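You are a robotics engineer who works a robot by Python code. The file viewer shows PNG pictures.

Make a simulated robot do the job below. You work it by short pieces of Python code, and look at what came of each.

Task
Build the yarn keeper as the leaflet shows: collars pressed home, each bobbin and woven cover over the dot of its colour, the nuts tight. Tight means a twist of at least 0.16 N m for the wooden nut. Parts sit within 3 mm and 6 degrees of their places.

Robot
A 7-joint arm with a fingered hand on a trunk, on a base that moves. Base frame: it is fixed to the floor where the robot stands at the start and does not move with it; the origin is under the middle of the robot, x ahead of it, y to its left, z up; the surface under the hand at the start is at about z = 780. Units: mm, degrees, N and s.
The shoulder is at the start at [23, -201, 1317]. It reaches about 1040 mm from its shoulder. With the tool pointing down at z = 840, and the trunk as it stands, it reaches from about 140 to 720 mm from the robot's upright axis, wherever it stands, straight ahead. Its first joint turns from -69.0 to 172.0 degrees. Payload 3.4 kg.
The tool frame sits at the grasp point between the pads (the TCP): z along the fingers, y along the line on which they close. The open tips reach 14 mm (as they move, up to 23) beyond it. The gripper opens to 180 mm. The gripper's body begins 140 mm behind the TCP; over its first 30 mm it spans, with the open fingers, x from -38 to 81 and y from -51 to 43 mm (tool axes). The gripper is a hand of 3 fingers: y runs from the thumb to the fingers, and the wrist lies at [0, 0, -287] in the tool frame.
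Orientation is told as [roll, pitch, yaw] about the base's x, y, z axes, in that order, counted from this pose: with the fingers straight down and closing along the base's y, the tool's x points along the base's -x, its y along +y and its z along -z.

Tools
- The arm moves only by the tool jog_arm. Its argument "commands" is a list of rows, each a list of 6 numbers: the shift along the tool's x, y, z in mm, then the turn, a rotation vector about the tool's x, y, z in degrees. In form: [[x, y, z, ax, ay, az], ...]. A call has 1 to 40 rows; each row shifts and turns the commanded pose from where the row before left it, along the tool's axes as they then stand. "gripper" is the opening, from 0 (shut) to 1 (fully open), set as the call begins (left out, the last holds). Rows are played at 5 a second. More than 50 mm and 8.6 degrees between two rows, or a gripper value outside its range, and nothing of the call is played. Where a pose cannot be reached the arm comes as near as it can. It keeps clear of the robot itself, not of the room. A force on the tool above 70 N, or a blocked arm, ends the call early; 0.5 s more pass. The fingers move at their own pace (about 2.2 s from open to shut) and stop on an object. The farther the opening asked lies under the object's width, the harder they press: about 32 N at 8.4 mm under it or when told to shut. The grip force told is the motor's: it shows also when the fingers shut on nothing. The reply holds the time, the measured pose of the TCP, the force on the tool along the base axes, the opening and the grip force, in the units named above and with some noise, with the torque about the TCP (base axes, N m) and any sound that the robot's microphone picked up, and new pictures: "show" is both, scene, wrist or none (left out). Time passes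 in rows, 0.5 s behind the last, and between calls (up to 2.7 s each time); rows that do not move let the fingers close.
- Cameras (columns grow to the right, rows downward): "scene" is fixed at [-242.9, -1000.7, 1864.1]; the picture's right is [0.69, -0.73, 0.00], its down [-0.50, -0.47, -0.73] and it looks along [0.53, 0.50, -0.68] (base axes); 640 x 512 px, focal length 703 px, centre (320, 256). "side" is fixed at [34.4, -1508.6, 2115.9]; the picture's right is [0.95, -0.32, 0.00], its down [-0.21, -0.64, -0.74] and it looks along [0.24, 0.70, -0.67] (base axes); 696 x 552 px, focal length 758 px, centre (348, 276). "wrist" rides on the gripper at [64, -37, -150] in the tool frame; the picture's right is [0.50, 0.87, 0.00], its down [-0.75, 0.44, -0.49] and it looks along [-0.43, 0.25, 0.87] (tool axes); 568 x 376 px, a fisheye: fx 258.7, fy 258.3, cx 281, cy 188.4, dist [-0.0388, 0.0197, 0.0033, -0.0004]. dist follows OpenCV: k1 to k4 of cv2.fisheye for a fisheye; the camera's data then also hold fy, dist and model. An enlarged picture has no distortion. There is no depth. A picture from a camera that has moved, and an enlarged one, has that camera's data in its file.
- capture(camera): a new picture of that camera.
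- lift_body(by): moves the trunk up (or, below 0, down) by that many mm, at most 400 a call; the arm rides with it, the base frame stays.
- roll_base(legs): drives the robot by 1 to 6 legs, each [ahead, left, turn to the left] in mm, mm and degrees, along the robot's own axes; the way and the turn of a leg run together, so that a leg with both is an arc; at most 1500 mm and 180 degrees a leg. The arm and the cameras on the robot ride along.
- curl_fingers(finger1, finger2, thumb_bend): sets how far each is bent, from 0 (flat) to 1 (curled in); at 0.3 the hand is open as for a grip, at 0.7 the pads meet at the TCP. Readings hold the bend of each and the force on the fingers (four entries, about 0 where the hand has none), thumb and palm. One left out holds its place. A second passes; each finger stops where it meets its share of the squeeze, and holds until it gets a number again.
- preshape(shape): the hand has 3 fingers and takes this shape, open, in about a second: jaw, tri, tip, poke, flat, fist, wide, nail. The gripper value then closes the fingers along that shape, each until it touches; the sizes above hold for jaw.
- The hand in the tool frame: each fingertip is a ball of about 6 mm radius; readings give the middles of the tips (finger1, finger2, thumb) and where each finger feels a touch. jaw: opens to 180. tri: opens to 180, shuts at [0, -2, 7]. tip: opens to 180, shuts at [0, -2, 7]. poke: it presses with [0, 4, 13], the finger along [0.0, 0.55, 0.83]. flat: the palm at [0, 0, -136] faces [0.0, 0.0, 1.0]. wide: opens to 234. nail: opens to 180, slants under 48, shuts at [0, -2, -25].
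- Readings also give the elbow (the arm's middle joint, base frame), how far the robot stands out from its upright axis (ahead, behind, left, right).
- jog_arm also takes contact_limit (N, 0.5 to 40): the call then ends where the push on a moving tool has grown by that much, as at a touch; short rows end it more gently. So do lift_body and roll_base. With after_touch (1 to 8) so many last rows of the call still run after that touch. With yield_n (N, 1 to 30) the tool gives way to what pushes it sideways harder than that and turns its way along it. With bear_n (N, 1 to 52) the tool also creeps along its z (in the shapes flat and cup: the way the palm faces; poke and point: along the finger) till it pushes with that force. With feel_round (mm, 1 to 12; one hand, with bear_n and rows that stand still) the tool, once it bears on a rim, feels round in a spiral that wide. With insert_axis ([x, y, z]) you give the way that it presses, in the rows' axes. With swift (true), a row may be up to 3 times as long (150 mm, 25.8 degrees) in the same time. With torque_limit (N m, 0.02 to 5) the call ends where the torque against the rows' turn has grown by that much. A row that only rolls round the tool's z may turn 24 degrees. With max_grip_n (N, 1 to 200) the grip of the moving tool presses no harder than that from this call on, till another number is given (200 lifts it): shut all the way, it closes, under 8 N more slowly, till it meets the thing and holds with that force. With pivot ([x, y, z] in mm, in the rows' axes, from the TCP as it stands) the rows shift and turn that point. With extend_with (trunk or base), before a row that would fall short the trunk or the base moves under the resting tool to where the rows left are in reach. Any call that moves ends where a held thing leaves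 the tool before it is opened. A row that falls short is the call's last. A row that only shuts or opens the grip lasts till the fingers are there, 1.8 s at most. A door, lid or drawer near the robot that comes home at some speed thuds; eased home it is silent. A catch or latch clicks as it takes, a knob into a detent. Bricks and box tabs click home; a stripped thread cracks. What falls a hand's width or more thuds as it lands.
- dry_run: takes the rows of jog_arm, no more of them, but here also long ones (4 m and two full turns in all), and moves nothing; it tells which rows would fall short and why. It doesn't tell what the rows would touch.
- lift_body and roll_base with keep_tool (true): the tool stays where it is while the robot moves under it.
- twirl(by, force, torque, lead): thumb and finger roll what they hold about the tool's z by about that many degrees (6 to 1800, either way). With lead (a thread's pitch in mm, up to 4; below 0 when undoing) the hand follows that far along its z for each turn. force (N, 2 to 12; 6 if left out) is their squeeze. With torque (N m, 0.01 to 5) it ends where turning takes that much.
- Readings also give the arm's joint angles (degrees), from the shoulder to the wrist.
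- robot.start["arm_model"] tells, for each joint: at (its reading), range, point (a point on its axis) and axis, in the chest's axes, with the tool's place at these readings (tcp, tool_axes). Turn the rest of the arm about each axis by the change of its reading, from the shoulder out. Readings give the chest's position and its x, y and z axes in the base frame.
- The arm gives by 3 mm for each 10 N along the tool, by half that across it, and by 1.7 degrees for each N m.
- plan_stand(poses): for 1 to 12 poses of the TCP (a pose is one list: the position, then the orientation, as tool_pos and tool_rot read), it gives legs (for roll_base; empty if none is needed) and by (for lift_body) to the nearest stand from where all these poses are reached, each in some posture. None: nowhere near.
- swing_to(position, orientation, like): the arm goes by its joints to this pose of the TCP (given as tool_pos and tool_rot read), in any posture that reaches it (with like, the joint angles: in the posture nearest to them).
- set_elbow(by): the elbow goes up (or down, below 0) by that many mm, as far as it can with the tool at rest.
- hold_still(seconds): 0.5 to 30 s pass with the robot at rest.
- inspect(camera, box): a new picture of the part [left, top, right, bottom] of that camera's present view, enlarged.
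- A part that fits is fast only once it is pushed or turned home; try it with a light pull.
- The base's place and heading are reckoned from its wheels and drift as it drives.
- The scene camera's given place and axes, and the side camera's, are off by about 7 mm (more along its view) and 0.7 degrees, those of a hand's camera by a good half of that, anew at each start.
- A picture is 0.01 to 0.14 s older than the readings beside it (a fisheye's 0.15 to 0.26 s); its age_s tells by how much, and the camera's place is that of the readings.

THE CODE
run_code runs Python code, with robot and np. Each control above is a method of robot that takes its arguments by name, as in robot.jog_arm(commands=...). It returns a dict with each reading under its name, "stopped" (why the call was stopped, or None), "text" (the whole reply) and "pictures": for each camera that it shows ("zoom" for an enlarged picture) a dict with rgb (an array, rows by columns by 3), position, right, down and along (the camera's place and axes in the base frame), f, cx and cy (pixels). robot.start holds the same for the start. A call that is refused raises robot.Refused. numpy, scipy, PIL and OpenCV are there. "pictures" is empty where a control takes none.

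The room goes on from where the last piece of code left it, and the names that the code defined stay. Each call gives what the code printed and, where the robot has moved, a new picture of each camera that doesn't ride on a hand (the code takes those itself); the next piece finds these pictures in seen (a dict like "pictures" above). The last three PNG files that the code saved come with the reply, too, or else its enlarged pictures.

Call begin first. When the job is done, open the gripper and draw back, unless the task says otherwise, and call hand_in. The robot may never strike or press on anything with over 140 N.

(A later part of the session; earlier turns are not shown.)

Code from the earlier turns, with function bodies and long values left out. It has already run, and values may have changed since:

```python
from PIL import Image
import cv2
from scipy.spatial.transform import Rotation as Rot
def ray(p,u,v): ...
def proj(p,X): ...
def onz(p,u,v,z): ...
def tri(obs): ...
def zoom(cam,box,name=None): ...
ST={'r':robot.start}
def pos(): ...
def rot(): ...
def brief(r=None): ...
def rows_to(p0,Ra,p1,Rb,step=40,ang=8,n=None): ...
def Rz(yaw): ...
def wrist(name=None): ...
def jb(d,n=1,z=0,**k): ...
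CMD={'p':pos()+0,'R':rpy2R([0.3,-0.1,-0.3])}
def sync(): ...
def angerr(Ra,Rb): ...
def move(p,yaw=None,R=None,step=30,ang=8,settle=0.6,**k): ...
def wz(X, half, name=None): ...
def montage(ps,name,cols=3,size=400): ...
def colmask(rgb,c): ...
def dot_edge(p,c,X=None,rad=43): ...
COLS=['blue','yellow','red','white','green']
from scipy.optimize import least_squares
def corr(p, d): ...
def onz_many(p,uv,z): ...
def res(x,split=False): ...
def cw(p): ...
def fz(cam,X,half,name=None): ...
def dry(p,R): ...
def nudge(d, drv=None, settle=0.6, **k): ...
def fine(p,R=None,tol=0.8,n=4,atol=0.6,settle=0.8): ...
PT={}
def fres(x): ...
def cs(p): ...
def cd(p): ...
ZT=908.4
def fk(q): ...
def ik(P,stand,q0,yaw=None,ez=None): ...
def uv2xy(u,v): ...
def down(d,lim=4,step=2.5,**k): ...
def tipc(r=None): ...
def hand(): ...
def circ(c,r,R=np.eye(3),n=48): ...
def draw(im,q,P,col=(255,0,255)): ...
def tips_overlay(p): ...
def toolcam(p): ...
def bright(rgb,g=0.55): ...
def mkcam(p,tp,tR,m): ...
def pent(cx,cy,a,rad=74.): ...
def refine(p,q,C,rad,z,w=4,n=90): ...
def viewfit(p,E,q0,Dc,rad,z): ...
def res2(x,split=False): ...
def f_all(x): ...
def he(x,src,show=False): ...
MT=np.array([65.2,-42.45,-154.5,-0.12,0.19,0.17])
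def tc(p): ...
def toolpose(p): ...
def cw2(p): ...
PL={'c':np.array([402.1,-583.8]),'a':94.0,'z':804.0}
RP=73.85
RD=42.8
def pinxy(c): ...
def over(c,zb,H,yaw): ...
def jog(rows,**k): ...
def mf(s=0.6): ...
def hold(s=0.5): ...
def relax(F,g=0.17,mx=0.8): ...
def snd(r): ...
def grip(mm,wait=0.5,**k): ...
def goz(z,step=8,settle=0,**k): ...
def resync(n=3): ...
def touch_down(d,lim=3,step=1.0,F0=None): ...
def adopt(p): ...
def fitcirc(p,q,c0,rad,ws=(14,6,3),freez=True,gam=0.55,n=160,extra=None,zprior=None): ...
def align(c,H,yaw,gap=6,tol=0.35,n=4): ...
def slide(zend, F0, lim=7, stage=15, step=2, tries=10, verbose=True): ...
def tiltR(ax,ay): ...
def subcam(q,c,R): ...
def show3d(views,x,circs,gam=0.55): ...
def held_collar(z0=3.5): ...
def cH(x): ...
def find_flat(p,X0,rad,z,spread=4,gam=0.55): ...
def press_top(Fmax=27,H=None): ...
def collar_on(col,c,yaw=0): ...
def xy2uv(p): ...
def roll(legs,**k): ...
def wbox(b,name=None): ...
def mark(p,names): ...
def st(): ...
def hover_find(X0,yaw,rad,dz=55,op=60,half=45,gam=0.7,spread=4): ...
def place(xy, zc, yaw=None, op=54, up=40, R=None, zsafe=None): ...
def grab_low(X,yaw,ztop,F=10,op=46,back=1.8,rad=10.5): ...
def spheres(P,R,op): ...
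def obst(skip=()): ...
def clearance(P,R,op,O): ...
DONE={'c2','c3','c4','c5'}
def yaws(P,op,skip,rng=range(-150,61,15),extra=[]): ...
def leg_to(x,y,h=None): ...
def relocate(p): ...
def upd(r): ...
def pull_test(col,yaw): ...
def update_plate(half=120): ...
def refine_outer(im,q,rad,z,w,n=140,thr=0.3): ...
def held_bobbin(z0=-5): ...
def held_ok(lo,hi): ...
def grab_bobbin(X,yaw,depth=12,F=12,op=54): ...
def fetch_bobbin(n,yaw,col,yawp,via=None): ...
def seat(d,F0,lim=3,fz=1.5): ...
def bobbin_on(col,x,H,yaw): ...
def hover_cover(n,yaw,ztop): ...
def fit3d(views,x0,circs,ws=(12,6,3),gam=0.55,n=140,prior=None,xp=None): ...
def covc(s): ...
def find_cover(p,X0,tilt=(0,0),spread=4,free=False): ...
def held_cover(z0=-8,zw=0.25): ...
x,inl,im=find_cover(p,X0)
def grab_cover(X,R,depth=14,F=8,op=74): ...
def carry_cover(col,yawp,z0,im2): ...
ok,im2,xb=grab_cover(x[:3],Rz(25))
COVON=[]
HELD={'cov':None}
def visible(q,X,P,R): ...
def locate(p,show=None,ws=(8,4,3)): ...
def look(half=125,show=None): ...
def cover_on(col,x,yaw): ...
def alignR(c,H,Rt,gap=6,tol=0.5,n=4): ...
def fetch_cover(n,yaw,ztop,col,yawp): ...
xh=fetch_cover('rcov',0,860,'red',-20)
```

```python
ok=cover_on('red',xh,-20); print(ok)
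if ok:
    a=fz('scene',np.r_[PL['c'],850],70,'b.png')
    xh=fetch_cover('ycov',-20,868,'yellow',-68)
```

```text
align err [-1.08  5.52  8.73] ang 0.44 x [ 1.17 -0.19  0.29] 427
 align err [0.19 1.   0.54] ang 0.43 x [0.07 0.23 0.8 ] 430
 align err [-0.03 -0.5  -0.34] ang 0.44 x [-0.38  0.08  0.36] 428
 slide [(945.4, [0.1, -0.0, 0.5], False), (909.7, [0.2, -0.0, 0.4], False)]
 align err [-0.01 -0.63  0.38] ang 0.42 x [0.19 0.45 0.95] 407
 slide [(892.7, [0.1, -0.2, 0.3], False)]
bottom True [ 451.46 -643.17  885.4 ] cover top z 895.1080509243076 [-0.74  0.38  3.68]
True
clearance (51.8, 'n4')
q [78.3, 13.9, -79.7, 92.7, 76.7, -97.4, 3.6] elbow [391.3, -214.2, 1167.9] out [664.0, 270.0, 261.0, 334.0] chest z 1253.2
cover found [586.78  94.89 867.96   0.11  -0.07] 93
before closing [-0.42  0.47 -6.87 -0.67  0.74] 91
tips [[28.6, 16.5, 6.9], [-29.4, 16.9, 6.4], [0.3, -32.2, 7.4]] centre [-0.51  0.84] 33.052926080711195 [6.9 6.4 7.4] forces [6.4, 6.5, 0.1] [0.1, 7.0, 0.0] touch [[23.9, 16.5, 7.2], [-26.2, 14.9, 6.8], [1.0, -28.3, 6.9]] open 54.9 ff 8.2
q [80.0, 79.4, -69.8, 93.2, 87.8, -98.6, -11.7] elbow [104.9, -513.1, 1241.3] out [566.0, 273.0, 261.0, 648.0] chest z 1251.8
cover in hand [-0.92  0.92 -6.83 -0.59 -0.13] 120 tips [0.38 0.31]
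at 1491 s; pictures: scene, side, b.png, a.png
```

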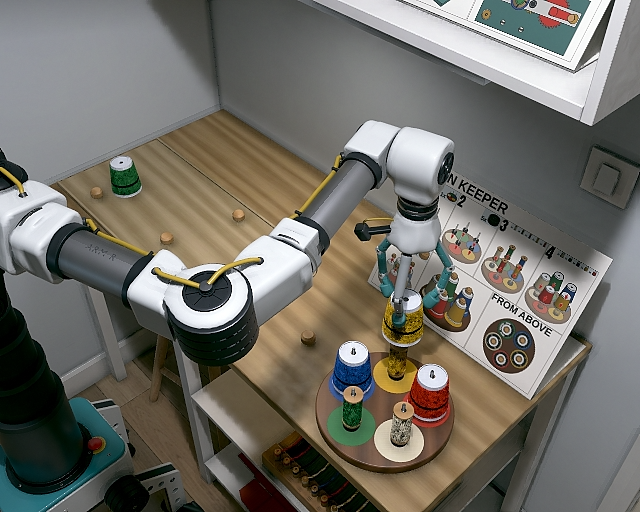

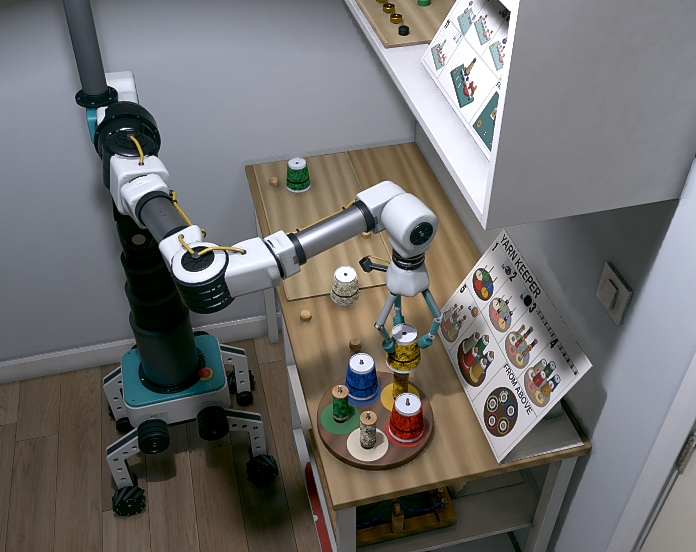

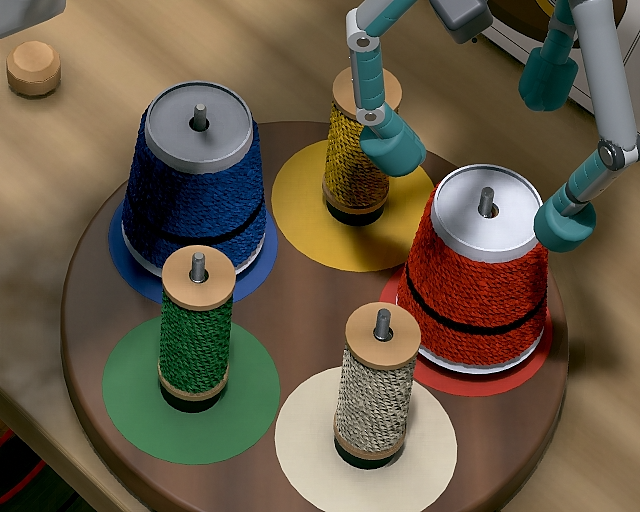

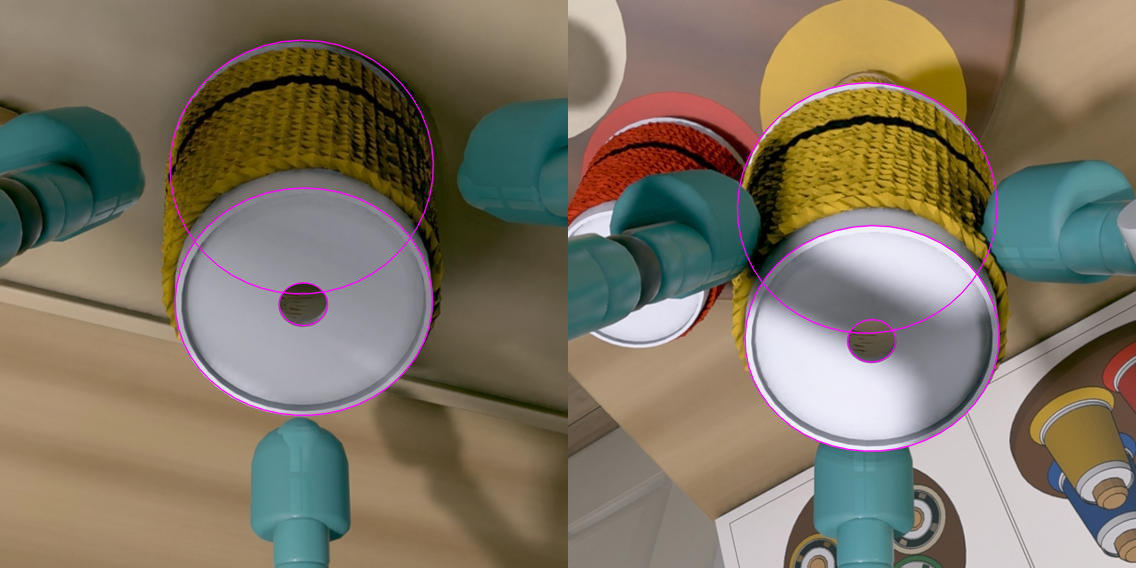

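```python
ok=cover_on('yellow',xh,-68); print(ok)
if ok:
    a=fz('scene',np.r_[PL['c'],850],70,'b.png')
    PT['gcov']=PT['gcov']+[-3,-1,0]; print(PT['gcov'],dry(PT['gcov']-[0,0,8],Rz(-20)))
    xh=fetch_cover('gcov',-20,868,'green',-164)
```

```text
align err [ 0.06 -1.98  8.72] ang 0.74 x [-0.7  -1.28  0.57] 467
 align err [ 0.72  1.16 -0.13] ang 0.14 x [-0.7  -0.51  1.11] 425
 align err [0.28 0.37 0.34] ang 0.12 x [-0.3  -1.15  0.78] 439
 slide [(948.9, [-0.2, -0.2, -0.2], False), (912.6, [-0.1, -0.2, 0.2], False)]
 align err [-0.93  0.49  0.08] ang 0.17 x [-0.59  0.55  0.88] 297
 align err [0.67 0.17 0.44] ang 0.17 x [ 0.2  -0.42  0.63] 308
 slide [(895.6, [0.6, 0.1, 0.0], False)]
bottom True [ 472.35 -554.93  886.3 ] cover top z 893.1347055908975 [ 0.35 -0.64  2.48]
True
[487. 304. 868.] every row is in reach
fingertips at the last pose, as now bent (base frame): [[461.0, 334.0, 851.0], [526.0, 311.0, 851.0], [472.0, 266.0, 852.0]]
clearance (42.8, 'n5')
q [80.4, -10.5, -86.4, 85.1, 78.3, -94.5, 22.0] elbow [393.9, -52.1, 1182.4] out [548.0, 269.0, 327.0, 270.0] chest z 1255.8
cover found [486.02 303.06 868.04   0.08  -0.01] 98
before closing [ 1.05  0.69 -6.57 -0.13 -0.42] 70
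before closing [ 0.48  1.92 -6.62 -0.2  -0.6 ] 63
tips [[29.3, 15.8, 6.9], [-29.3, 16.8, 6.6], [0.2, -32.5, 7.4]] centre [-0.27  0.7 ] 33.20033872523461 [6.9 6.6 7.4] forces [6.9, 6.8, 0.1] [0.1, 6.9, 0.1] touch [[26.3, 13.6, 8.2], [-24.9, 16.1, 7.9], [-1.6, -28.5, 7.4]] open 54.6 ff 8.0
OFF [ 0.3  -2.83  5.9 ]
q [76.2, 101.1, -70.3, 112.8, 93.7, -92.6, 83.1] elbow [-37.4, -516.3, 1275.8] out [437.0, 273.0, 261.0, 678.0] chest z 1253.1
cover in hand [-1.33  0.49 -7.34  0.02  0.49] 126 tips [-0.27  0.69]
at 1553 s; pictures: scene, side, b.png, a.png
```

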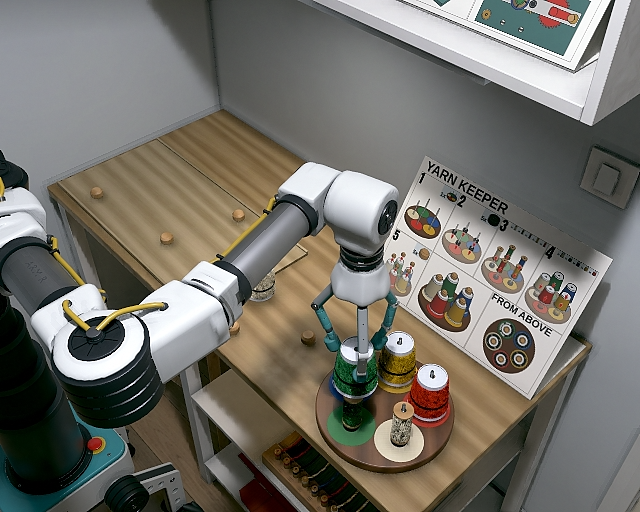

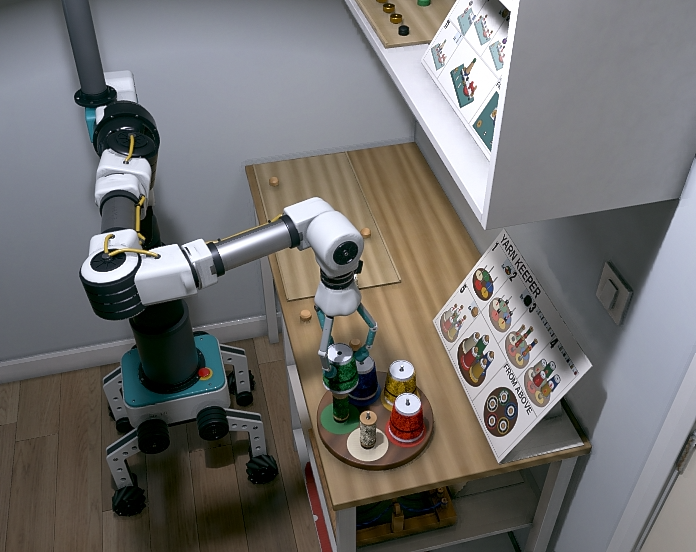

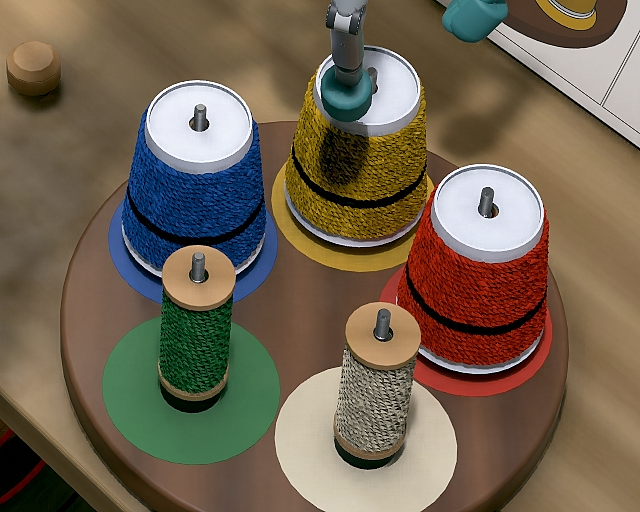

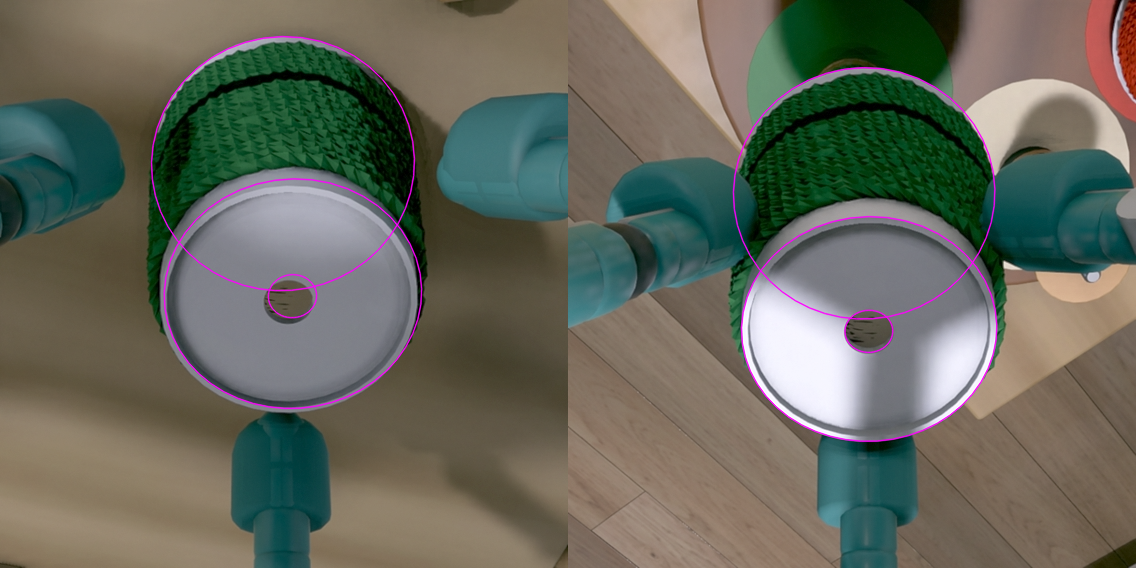

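```python
ok=cover_on('green',xh,-164); print(ok)
if ok:
    a=fz('scene',np.r_[PL['c'],850],70,'b.png')
    X0=PT['wcov'].copy(); X0[2]=867
    move([420,-400,955],yaw=-80,gripper=80/180,settle=0)
    move([X0[0],X0[1],930],yaw=-35,settle=1.0); resync(); hold(0.5); st(); pa=wz(X0-[0,0,20],62)
    move([X0[0],X0[1],930],yaw=55,settle=1.2); pb=wz(X0-[0,0,20],62)
    V=[(pa,cw2(pa)),(pb,cw2(pb))]; best=None
    for ax in (3,6,9):
        for dx,dy in ((0,0),(3,0),(-3,0),(0,3),(0,-3)):
            x,inl=fit3d(V,[X0[0]+dx,X0[1]+dy,866,ax,-0.5],covc(-1),ws=(14,7,3),gam=0.8,n=80,prior=[0.001,0.001,0.1,0.01,0.01])
            if best is None or inl>best[1]: best=(x,inl)
    print(best); xw=best[0]
    Image.fromarray(show3d(V,xw,[(25.5,0),(4.85,-2.5),(36.8,-79)],0.8)).save('a.png')
```

```text
align err [ 0.01 -2.62 11.93] ang 0.88 x [0.65 0.81 0.49] 356
 align err [0.95 0.77 0.61] ang 0.34 x [0.21 0.85 0.98] 363
 align err [-0.43  0.19 -0.14] ang 0.29 x [0.27 0.14 1.09] 358
 slide [(947.9, [0.4, -0.0, -0.3], False), (912.1, [-0.1, 0.2, -0.1], False)]
 align err [-1.99 -0.51  0.  ] ang 0.36 x [ 0.93 -0.35  1.09] 263
 align err [-0.5  -0.21 -0.44] ang 0.27 x [ 0.5  -0.23  0.99] 252
 slide [(895.1, [0.8, 0.6, -0.2], False)]
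bottom True [ 333.5  -564.55  888.  ] cover top z 895.3374788012976 [0.31 0.15 2.2 ]
True
q [71.4, 60.3, -73.2, 127.7, 81.1, -95.6, 7.6] elbow [215.5, -464.2, 1188.3] out [558.0, 272.0, 261.0, 600.0] chest z 1256.0
(array([ 466.18, -202.18,  865.  ,    6.62,   -0.65]), 95)
at 1592 s; pictures: scene, side, b.png, a.png
```

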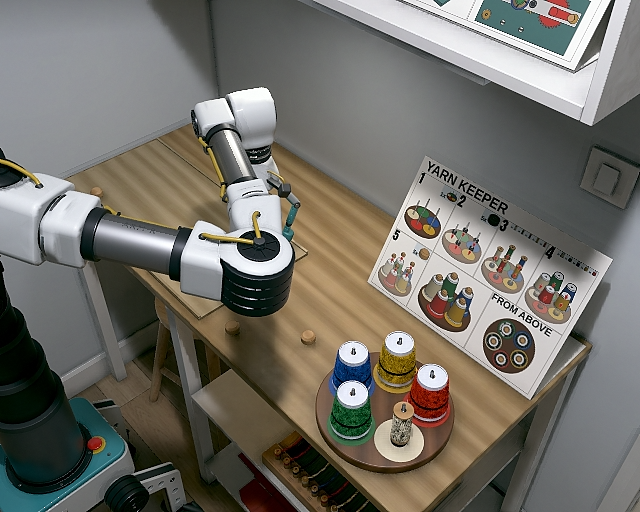

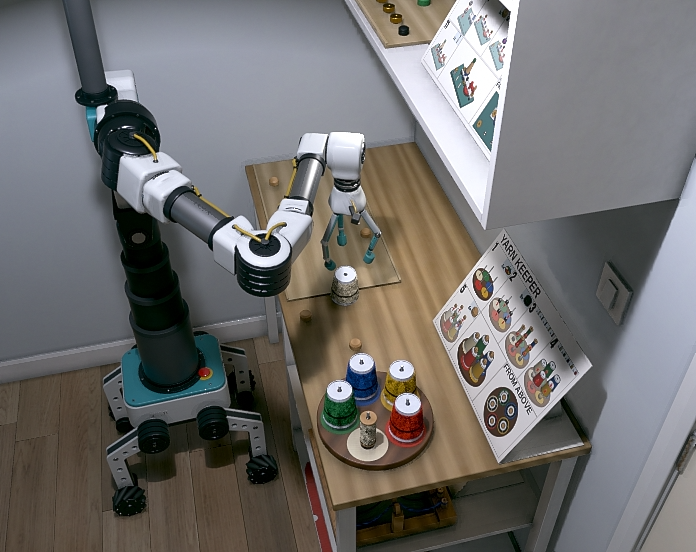

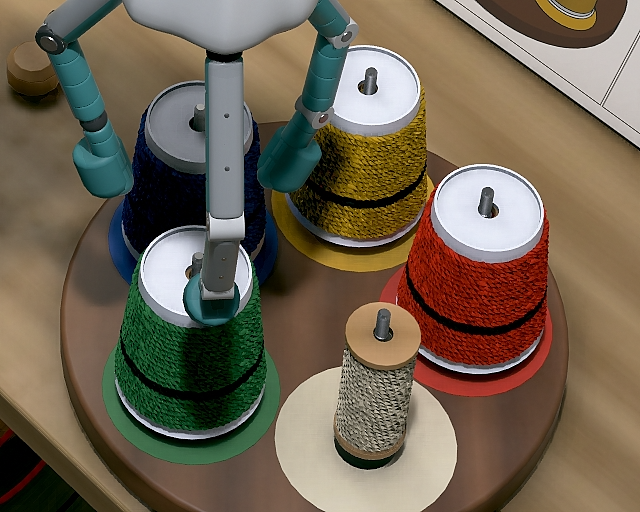

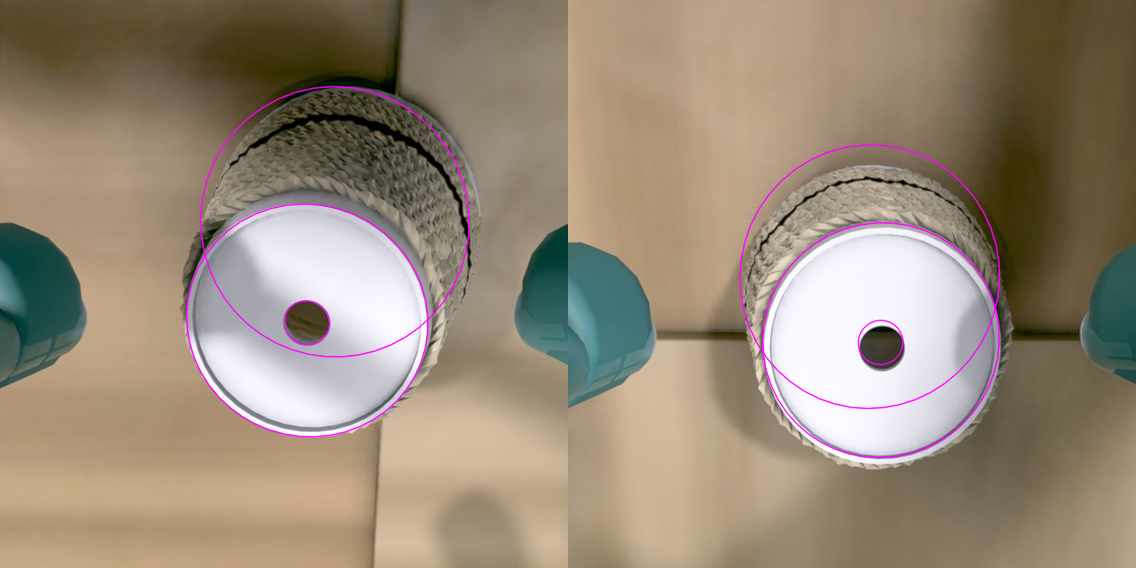

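```python
X,e=tri([(V[0][1],307,323),(V[1][1],882-568,348)]); print(X,e)
best=None
for ax in (10,11,12,13):
    x,inl=fit3d(V,[X[0],X[1]-0.5,X[2]+2.4,ax,-1],covc(-1),ws=(6,4,3),gam=0.8,n=120,prior=[0.001,0.001,0.05,0.01,0.01]); print(x,inl)
    if best is None or inl>best[1]: best=(x,inl)
xw=best[0]
Image.fromarray(show3d(V,xw,[(25.5,0),(4.85,-2.5),(36.8,-79)],0.8)).save('a.png')
```

```text
[ 465.72 -201.59  864.89] [0.28, 0.28]
[ 466.05 -202.56  865.34   10.62   -0.77] 137
[ 466.05 -202.56  865.32   10.59   -0.87] 133
[ 466.03 -201.47  865.64   12.12   -0.08] 138
[ 466.02 -201.46  865.63   12.11   -0.23] 136
at 1592 s; pictures: a.png
```

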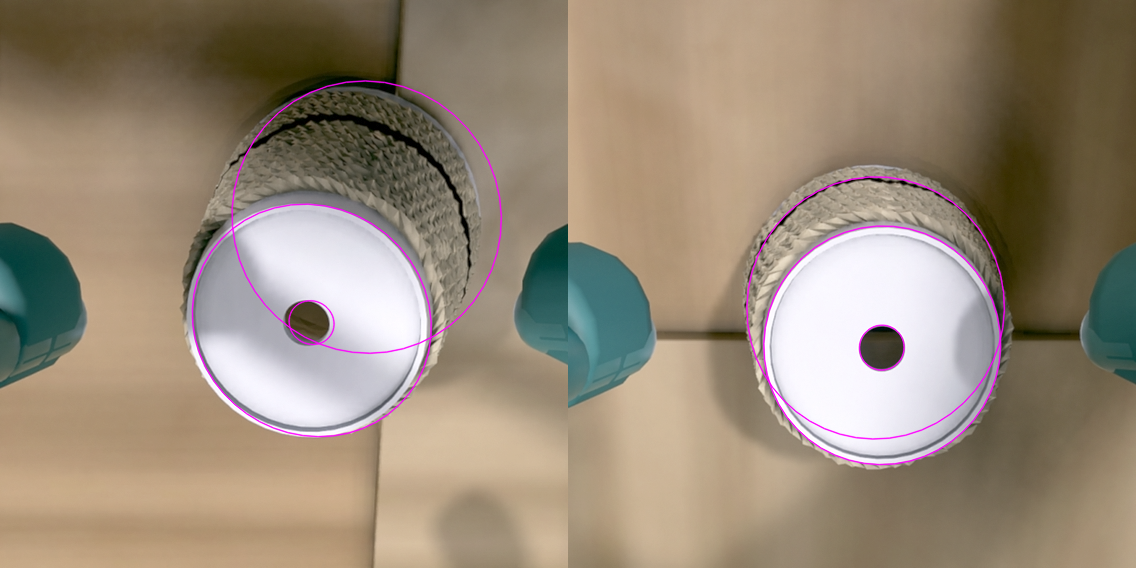

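```python
adopt(pb); Rg=tiltR(9.6,-0.8)@Rz(-35); Xw=np.array([466,-202,866.])
move(Xw-Rg[:,2]*55,R=Rg,step=10,settle=0.5); st()
ok,im2,xb=grab_cover(Xw,Rg,op=76); print(ok); Image.fromarray(im2).save('b.png')
if ok:
    jog([[0,0,-4,0,0,0]]*4); move([466,-210,930],yaw=-35,step=12,ang=3,settle=0.5)
    xh=carry_cover('white',-92,xb[2],im2)
```

```text
q [69.2, 67.0, -71.4, 126.5, 86.4, -85.1, -0.2] elbow [174.5, -487.5, 1195.7] out [556.0, 272.0, 261.0, 626.0] chest z 1254.9
before closing [ 0.63 -0.05 -6.96 -0.76 -0.85] 59
before closing [ 0.49  0.01 -6.96 -0.82 -0.65] 60
tips [[29.4, 16.5, 6.5], [-29.1, 18.0, 7.5], [-0.1, -32.6, 6.1]] centre [-0.27  0.91] 33.51391040930752 [6.5 7.5 6.1] forces [6.9, 6.8, 0.0] [0.0, 7.1, 0.0] touch [[25.9, 14.6, 7.3], [-24.6, 16.2, 6.8], [-1.0, -27.8, 6.8]] open 55.8 ff 7.6
True
q [71.4, 93.8, -65.4, 93.9, 91.2, -93.8, -0.6] elbow [13.0, -520.3, 1263.3] out [442.0, 273.0, 261.0, 762.0] chest z 1253.0
cover in hand [-2.73  1.51 -2.51  0.13  0.92] 77 tips [-0.33 -0.21]
at 1616 s; pictures: scene, side, b.png, a.png
```

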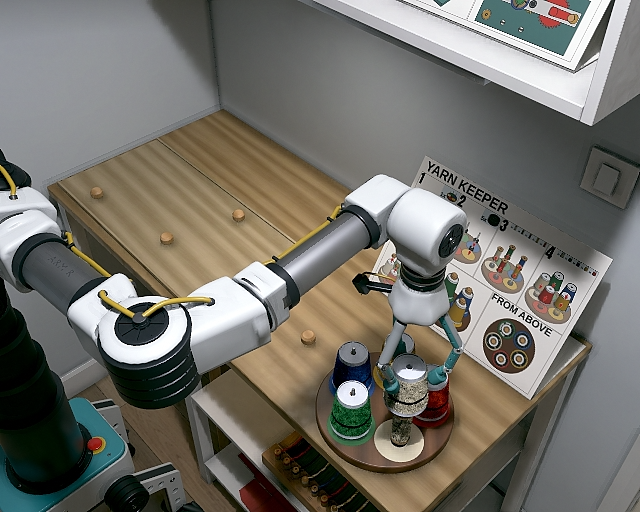

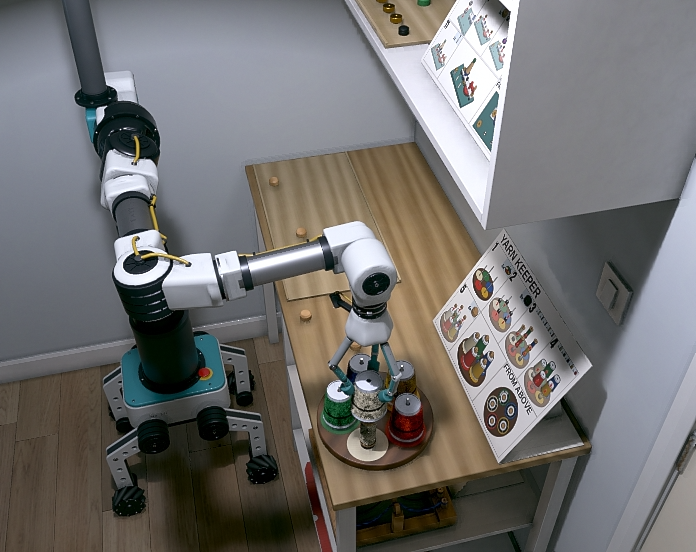

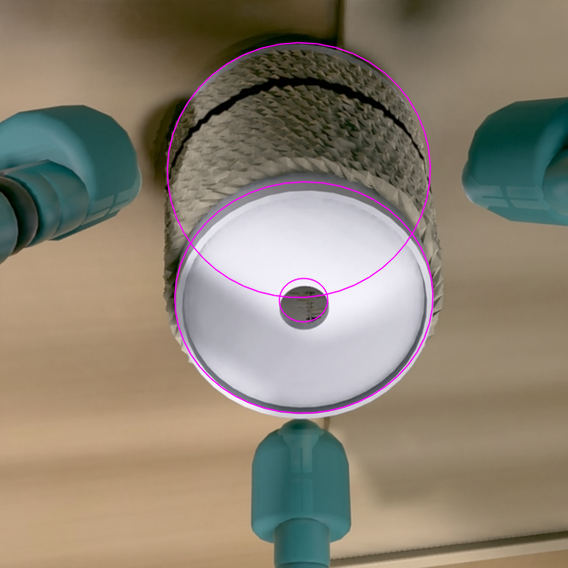

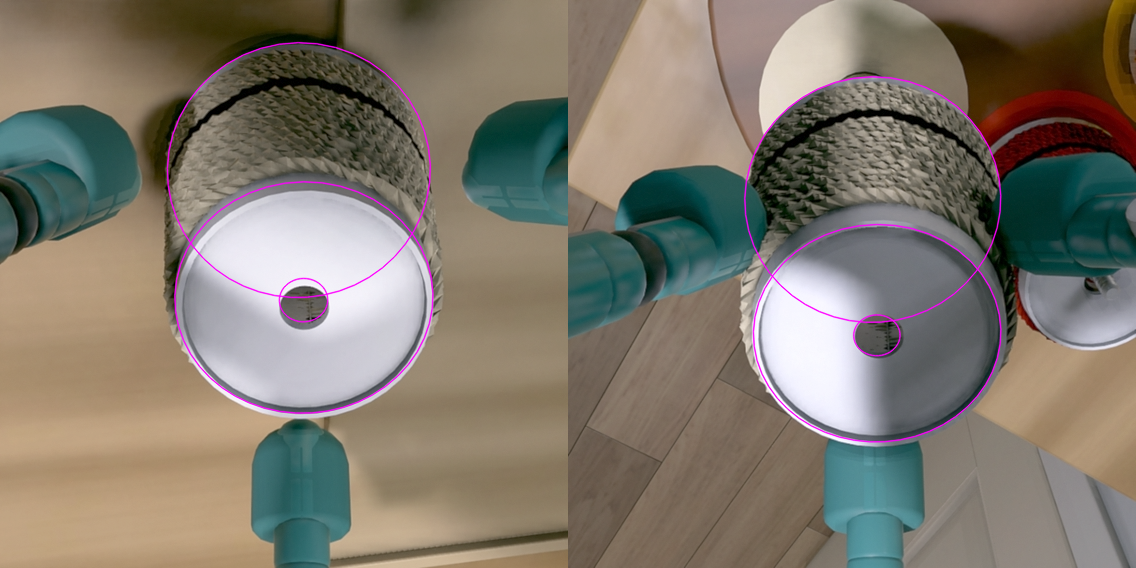

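```python
p=wz(pos()+[0,0,-10],80); q=tc(p); V=[(p,q)]
c=onz(q,877.5-568,336.5,-5); print('hole by eye',c)
best=None
for ax,ay in ((0,0),(1,0),(-1,0),(0,1),(0,-1)):
    x,inl=fit3d(V,[c[0],c[1],-7.5,ax,ay],covc(1),ws=(4,3,3),gam=0.9,prior=[0.02,0.02,0.6,0.02,0.02]); print(x,inl)
    if best is None or inl>best[1]: best=(x,inl)
xh=best[0]; Image.fromarray(cv2.resize(show3d(V,xh,[(25.5,0),(4.85,2.5),(36.8,79)],0.8),None,fx=1.5,fy=1.5)).save('a.png')
```

```text
hole by eye [-0.66  0.44 -5.  ]
[-0.54  0.62 -7.07 -0.23 -0.27] 107
[-0.54  0.6  -7.09 -0.34 -0.18] 112
[-0.54  0.63 -7.06 -0.22 -0.33] 105
[-0.55  0.62 -7.04 -0.28 -0.29] 111
[-0.55  0.62 -7.05 -0.31 -0.28] 110
at 1616 s; pictures: a.png
```

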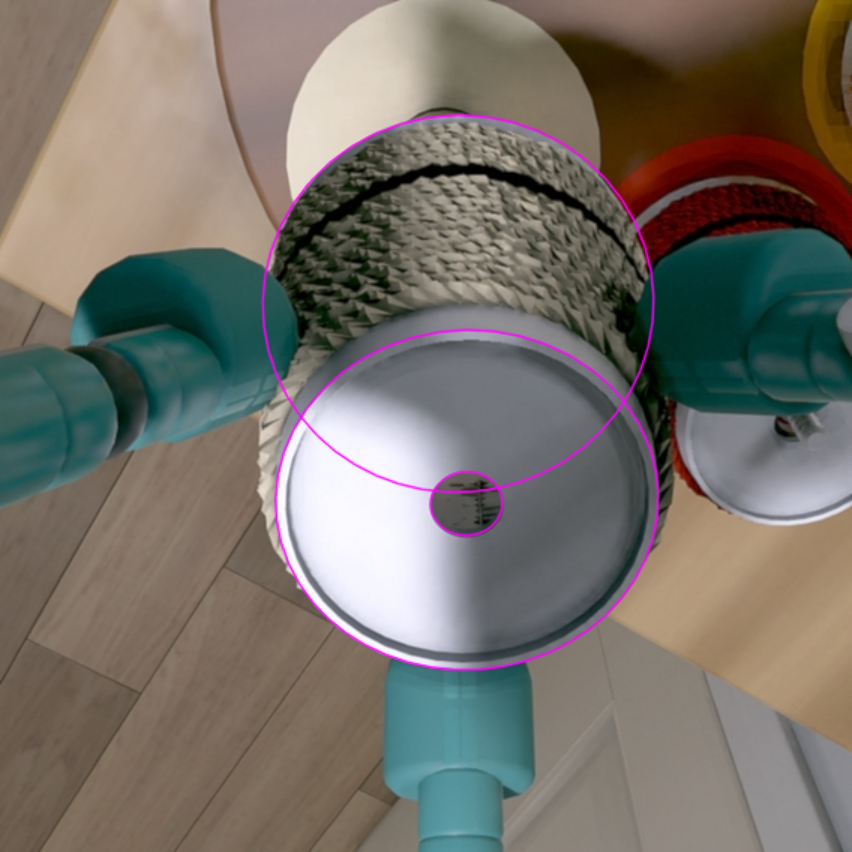

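```python
ok=cover_on('white',xh,-92); print(ok)
if ok:
    goz(975,15); move([*PL['c'],975],yaw=0,gripper=1.0,settle=1.5)
    p=wz([*PL['c'],850],120); P,R,x,inl=locate(p); print(x,inl); q=mkcam(p,P,R,MT); im=p['rgb'].copy()
    for c in COLS:
        draw(im,q,circ([*pinxy(c),895.5],25.5)); draw(im,q,circ([*pinxy(c),816.5],36.8),(0,255,255)); draw(im,q,circ([*pinxy(c),ZT],3),(255,255,0))
    Image.fromarray(cv2.resize(im,None,fx=1.5,fy=1.5)).save('a.png')
    a=fz('scene',np.r_[PL['c'],850],70,'b.png')
```

```text
align err [ 0.71 -0.21  4.6 ] ang 0.7 x [-0.64  0.29  0.16] 349
 align err [ 0.32 -0.24  0.93] ang 0.73 x [ 0.25 -0.06  0.57] 349
 slide [(949.2, [0.1, 0.6, 0.2], False), (912.3, [0.2, 0.3, -0.1], False)]
 align err [-0.7   0.13  0.4 ] ang 0.5 x [0.25 0.71 1.41] 241
 align err [0.49 0.11 0.61] ang 0.46 x [ 0.32 -0.41  1.47] 241
 slide [(895.3, [0.5, -0.1, 0.3], False)]
bottom True [ 365.13 -645.09  889.2 ] cover top z 896.2938906511646 [-0.2   0.13  2.52]
True
[-0.02  0.34  0.69 -0.02 -0.01 -0.07] 347
at 1648 s; pictures: scene, side, a.png, b.png
```

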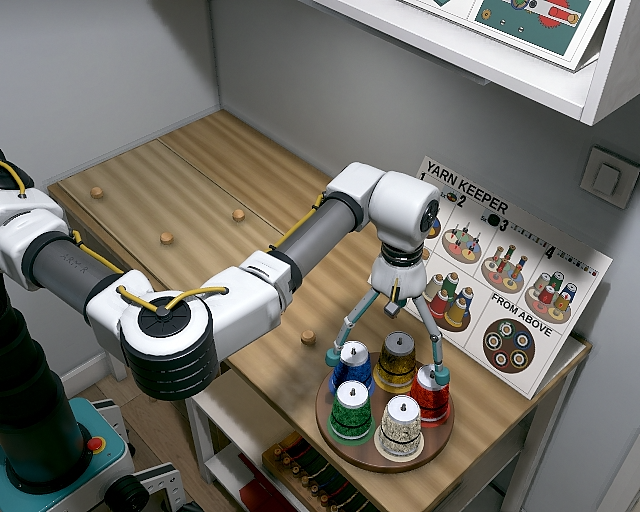

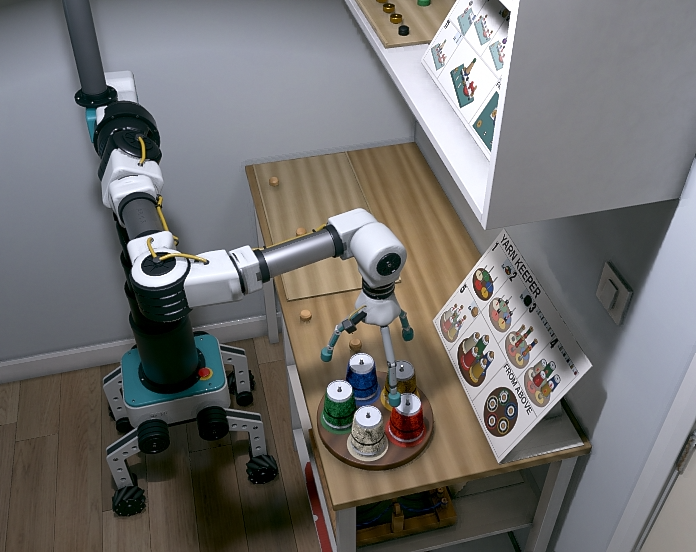

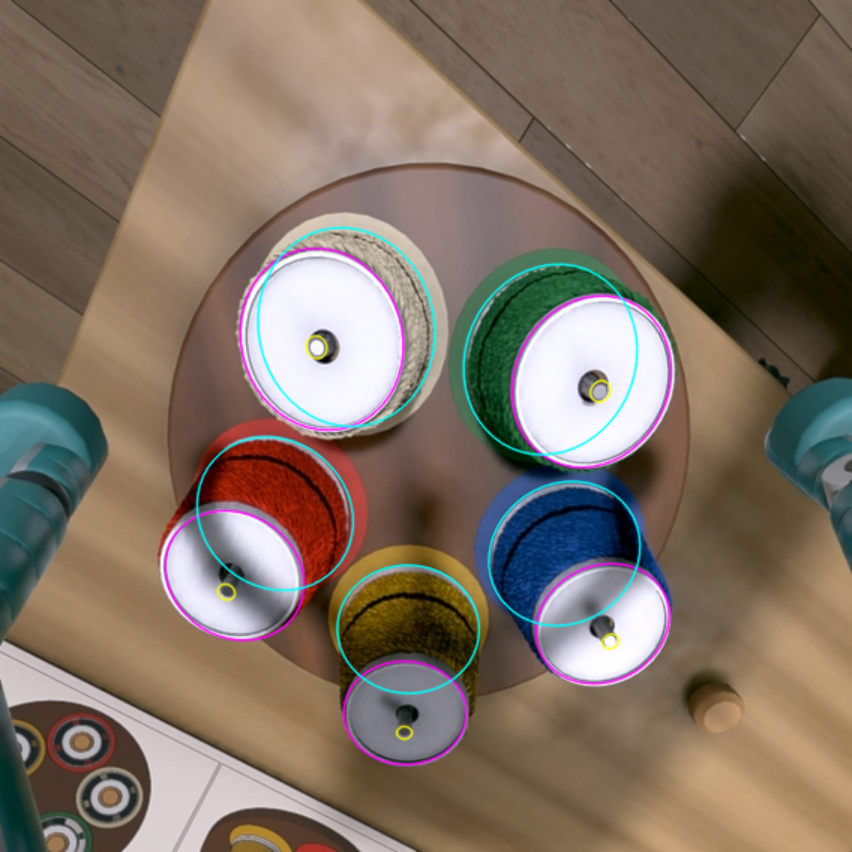

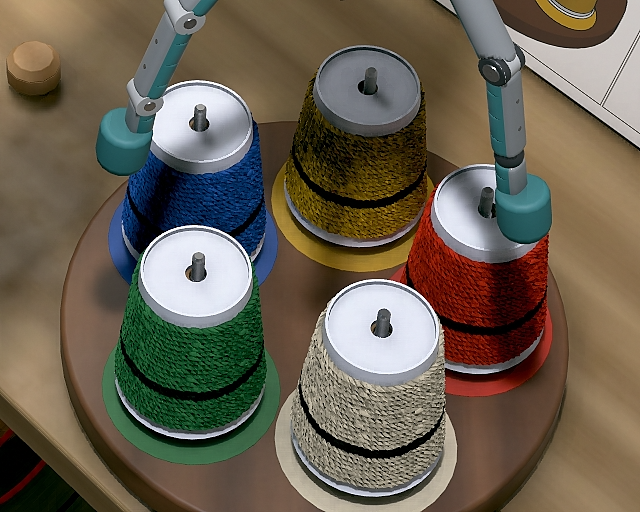

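```python
def poly(c,Rc,phi,R=np.eye(3)):
    a=np.radians(phi+30*np.arange(13)); return np.array(c)+np.c_[Rc*np.cos(a),Rc*np.sin(a),0*a]@R.T
def gradmap(p,gam=0.7,sig=1.2):
    im=cv2.GaussianBlur(bright(p['rgb'],gam).astype(np.float32),(0,0),sig)
    gx=cv2.Sobel(im,cv2.CV_32F,1,0,ksize=3)/8; gy=cv2.Sobel(im,cv2.CV_32F,0,1,ksize=3)/8
    return gx,gy
NUT={'Rc':14.85,'Rt':10.6,'hs':5.5,'hb':17.3}
def nut_edges(q,x,s):
    # x: top centre(3), tilt(2), phi ; s=+1 when z points down
    R=tiltR(*x[3:5]); o=R.T@(np.array(q['position'])-x[:3]); d=o[:2]/np.linalg.norm(o[:2]); P=[];Q=[]
    t=np.linspace(0.15,0.85,6)[:,None]
    for Rc,h,lo in ((NUT['Rt'],0,-2),(NUT['Rc'],NUT['hs'],-2),(NUT['Rc'],NUT['hb'],0.45)):
        V=poly([0,0,s*h],Rc,x[5])
        for i in range(12):
            m=(V[i]+V[i+1])[:2]; m/=np.linalg.norm(m)
            if m@d>lo: pts=V[i]+t*(V[i+1]-V[i]); P.append(pts); Q.append(pts+0.3*(V[i+1]-V[i])/7.7)
    P=np.vstack(P)@R.T+x[:3]; Q=np.vstack(Q)@R.T+x[:3]
    u=proj(q,P); tg=proj(q,Q)-u; tg/=np.linalg.norm(tg,axis=1)[:,None]
    return u,np.c_[-tg[:,1],tg[:,0]]
def nut_score(G,q,x,s):
    u,n=nut_edges(q,x,s); uu=u.astype(np.float32)
    gx=cv2.remap(G[0],uu[:,0:1],uu[:,1:2],cv2.INTER_LINEAR)[:,0]; gy=cv2.remap(G[1],uu[:,0:1],uu[:,1:2],cv2.INTER_LINEAR)[:,0]
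    g=np.linalg.norm(gx*n[:,0:1]+gy*n[:,1:2],axis=1)
    return np.sqrt(np.minimum(g,6)).sum()/150
from scipy.optimize import minimize
def fit_nut(p,q,c0,s,spread=3.0,freez=0.0,tiltw=None):
    G=gradmap(p,sig=3.0); cand=[]
    for dx in np.arange(-spread,spread+.01,0.6):
        for dy in np.arange(-spread,spread+.01,0.6):
            for phi in range(0,30,5):
                x=np.array([c0[0]+dx,c0[1]+dy,c0[2],0,0,phi]); cand.append((nut_score(G,q,x,s),x))
    cand.sort(key=lambda a:-a[0]); G1=gradmap(p,sig=1.8); G2=gradmap(p,sig=1.1); best=None
    idx=[0,1,5]+([2] if freez else [])+([3,4] if tiltw else [])
    for sc,x in cand[:5]:
        for Gk in (G1,G2):
            def f(v):
                y=x.copy(); y[idx]=v
                return -nut_score(Gk,q,y,s)+(freez*(y[2]-c0[2])**2 if freez else 0)+(tiltw*(y[3]**2+y[4]**2) if tiltw else 0)
            st_=np.array([0.3,0.3,1,0.7,0.7,2])[idx]
            r=minimize(f,x[idx],method='Nelder-Mead',options={'initial_simplex':np.vstack([x[idx],x[idx]+np.diag(st_)]),'xatol':0.02,'fatol':1e-4,'maxfev':400})
            x=x.copy(); x[idx]=r.x
        if best is None or -r.fun>best[0]: best=(-r.fun,x)
    x=best[1]; im=bright(p['rgb'],0.7); u,_=nut_edges(q,x,s)
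    for a,b in u: cv2.circle(im,(int(round(a*16)),int(round(b*16))),14,(255,0,255),-1,cv2.LINE_AA,4)
    return x,best[0],im
def hover_nut(n,yaw,ztop):
    X0=PT[n].copy(); X0[2]=ztop
    if CMD['p'][2]<945: goz(955,15)
    move([480,-330,955],yaw=yaw,gripper=54/180,settle=0)
    move([X0[0],X0[1],900],yaw=yaw,settle=0.5); resync()
    move([X0[0],X0[1],ztop+45],yaw=yaw,step=15,settle=1.0)
    p=wz(X0,38); adopt(p); x,sc,im=fit_nut(p,cw2(p),X0,-1,spread=6); print('nut',x,sc); return x,sc,im
x,sc,im=hover_nut('n1',0,800); Image.fromarray(cv2.resize(im,None,fx=1.5,fy=1.5)).save('a.png'); st()
```

```text
nut [ 436.29 -363.9   800.      0.      0.      5.65] 2.461551315000826
q [57.2, 77.4, -70.2, 120.5, 76.4, -81.5, -50.3] elbow [106.2, -510.1, 1200.3] out [523.0, 272.0, 261.0, 653.0] chest z 1252.9
at 1655 s; pictures: scene, side, a.png
```

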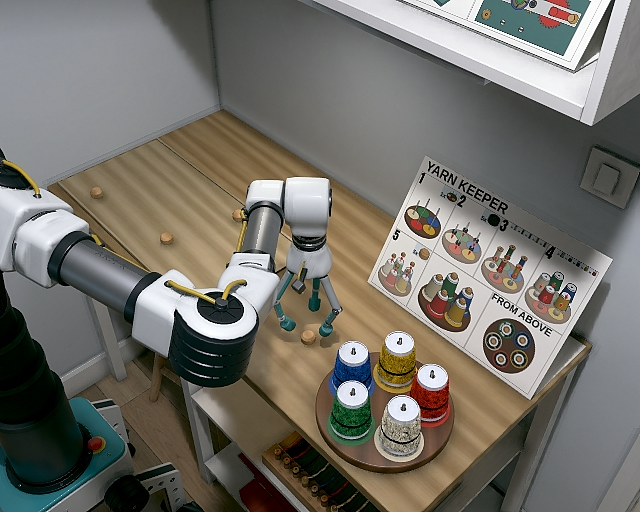

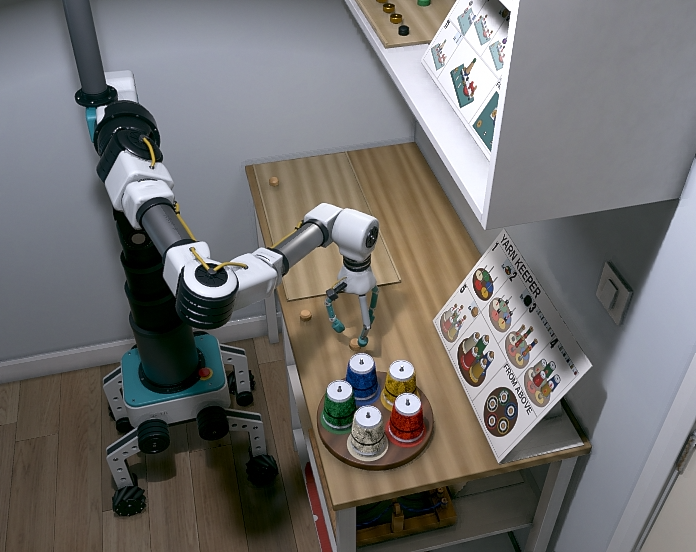

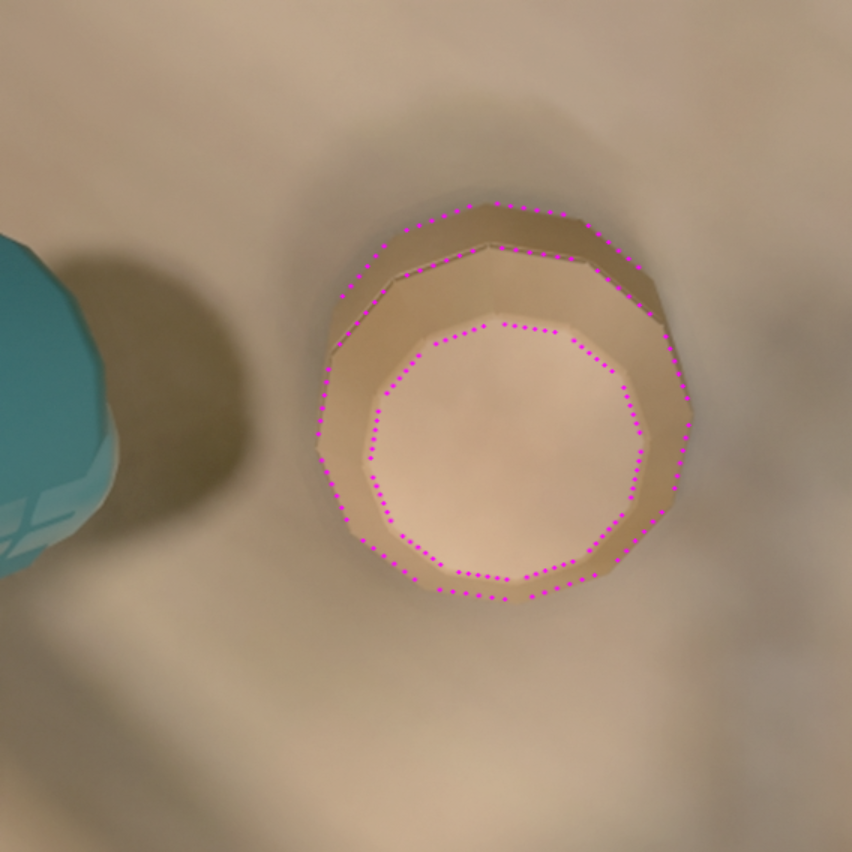

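```python
def grab_nut(x,yaw0,F=14):
    yaw=(x[5]+15-30); yaw=yaw+30*np.round((yaw0-yaw)/30); R=Rz(yaw); ztop=x[2]
    move(np.r_[x[:2],ztop+22]-R@[0,0.8,0],R=R,step=10,gripper=46/180,settle=0.5); goz(ztop+3,5,0.5)
    t=touch_down(16); zt=CMD['p'][2]; print('touch',t,zt,'expected',ztop-5.7)
    if not t or abs(zt-(ztop-5.7))>2.5: print('odd touch'); hand(); return False,None,None
    nudge([0,0,4.3])
    for i in range(2):
        p=wz(pos()+[0,0,-2],40); y,sc,im=fit_nut(p,tc(p),[0,0.8,-2.2],1,spread=3,freez=0.05); print('before closing',y,sc)
        e=y[:2]-[0,0.8]
        if np.hypot(*e)<0.9 or i==1 or np.hypot(*e)>4: break
        nudge(CMD['R']@np.r_[0.8*e,0])
    if sc<1.2 or np.hypot(*e)>2.5: print('NOT closing'); return False,im,y
    grip(0,1.5,max_grip_n=F); hand()
    return held_ok(24,33),im,y
def held_nut(z0):
    p=wz(pos()+[0,0,-2],36); c0=tipc()[0]
    y,sc,im=fit_nut(p,tc(p),[c0[0],c0[1],z0],1,spread=2.4,freez=0.03,tiltw=0.01); print('nut in hand',y,sc,'tips',c0); return y,im
def carry_nut(col,yawp,z0,im2):
    goz(CMD['p'][2]+12,4); goz(955,20); 
    move([450,-400,955],yaw=yawp/2,settle=0)
    move([*pinxy(col),950],yaw=yawp,settle=1.0); resync(); st()
    y,im3=held_nut(z0); Image.fromarray(np.hstack([im2,im3])).save('a.png'); return y
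ok,im2,y=grab_nut(x,0); print(ok)
if ok:
    yh=carry_nut('blue',85,y[2],im2); P,R,x_,inl,ok=look(show='b.png'); print(x_,inl)
elif im2 is not None: Image.fromarray(im2).save('a.png')
```

```text
touch True 793.0 expected 794.3
before closing [ 1.03  2.11 -2.86  0.    0.   13.47] 2.3681159974326755
before closing [-0.2   1.06 -2.64  0.    0.   14.6 ] 2.4461930036244506
tips [[15.3, 8.9, 6.0], [-16.9, 10.1, 7.4], [0.2, -17.1, 6.4]] centre [-1.11  1.05] 18.19607358053401 [6.  7.4 6.4] forces [11.8, 14.8, 0.0] [0.0, 12.6, 0.0] touch [[11.2, 7.7, 5.9], [-14.2, 8.2, 7.4], [-0.6, -12.0, 5.9]] open 24.6 ff 14.9
True
q [59.1, 91.2, -59.2, 112.7, 89.5, -87.9, -156.2] elbow [31.1, -521.3, 1255.0] out [495.0, 273.0, 261.0, 661.0] chest z 1253.7
nut in hand [-1.7   2.48 -4.12  0.1  -1.08 19.27] 2.264798982543719 tips [-0.67  2.37]
[-0.11 -0.46  0.76  0.03 -0.02 -0.05] 341
at 1677 s; pictures: scene, side, a.png, b.png
```

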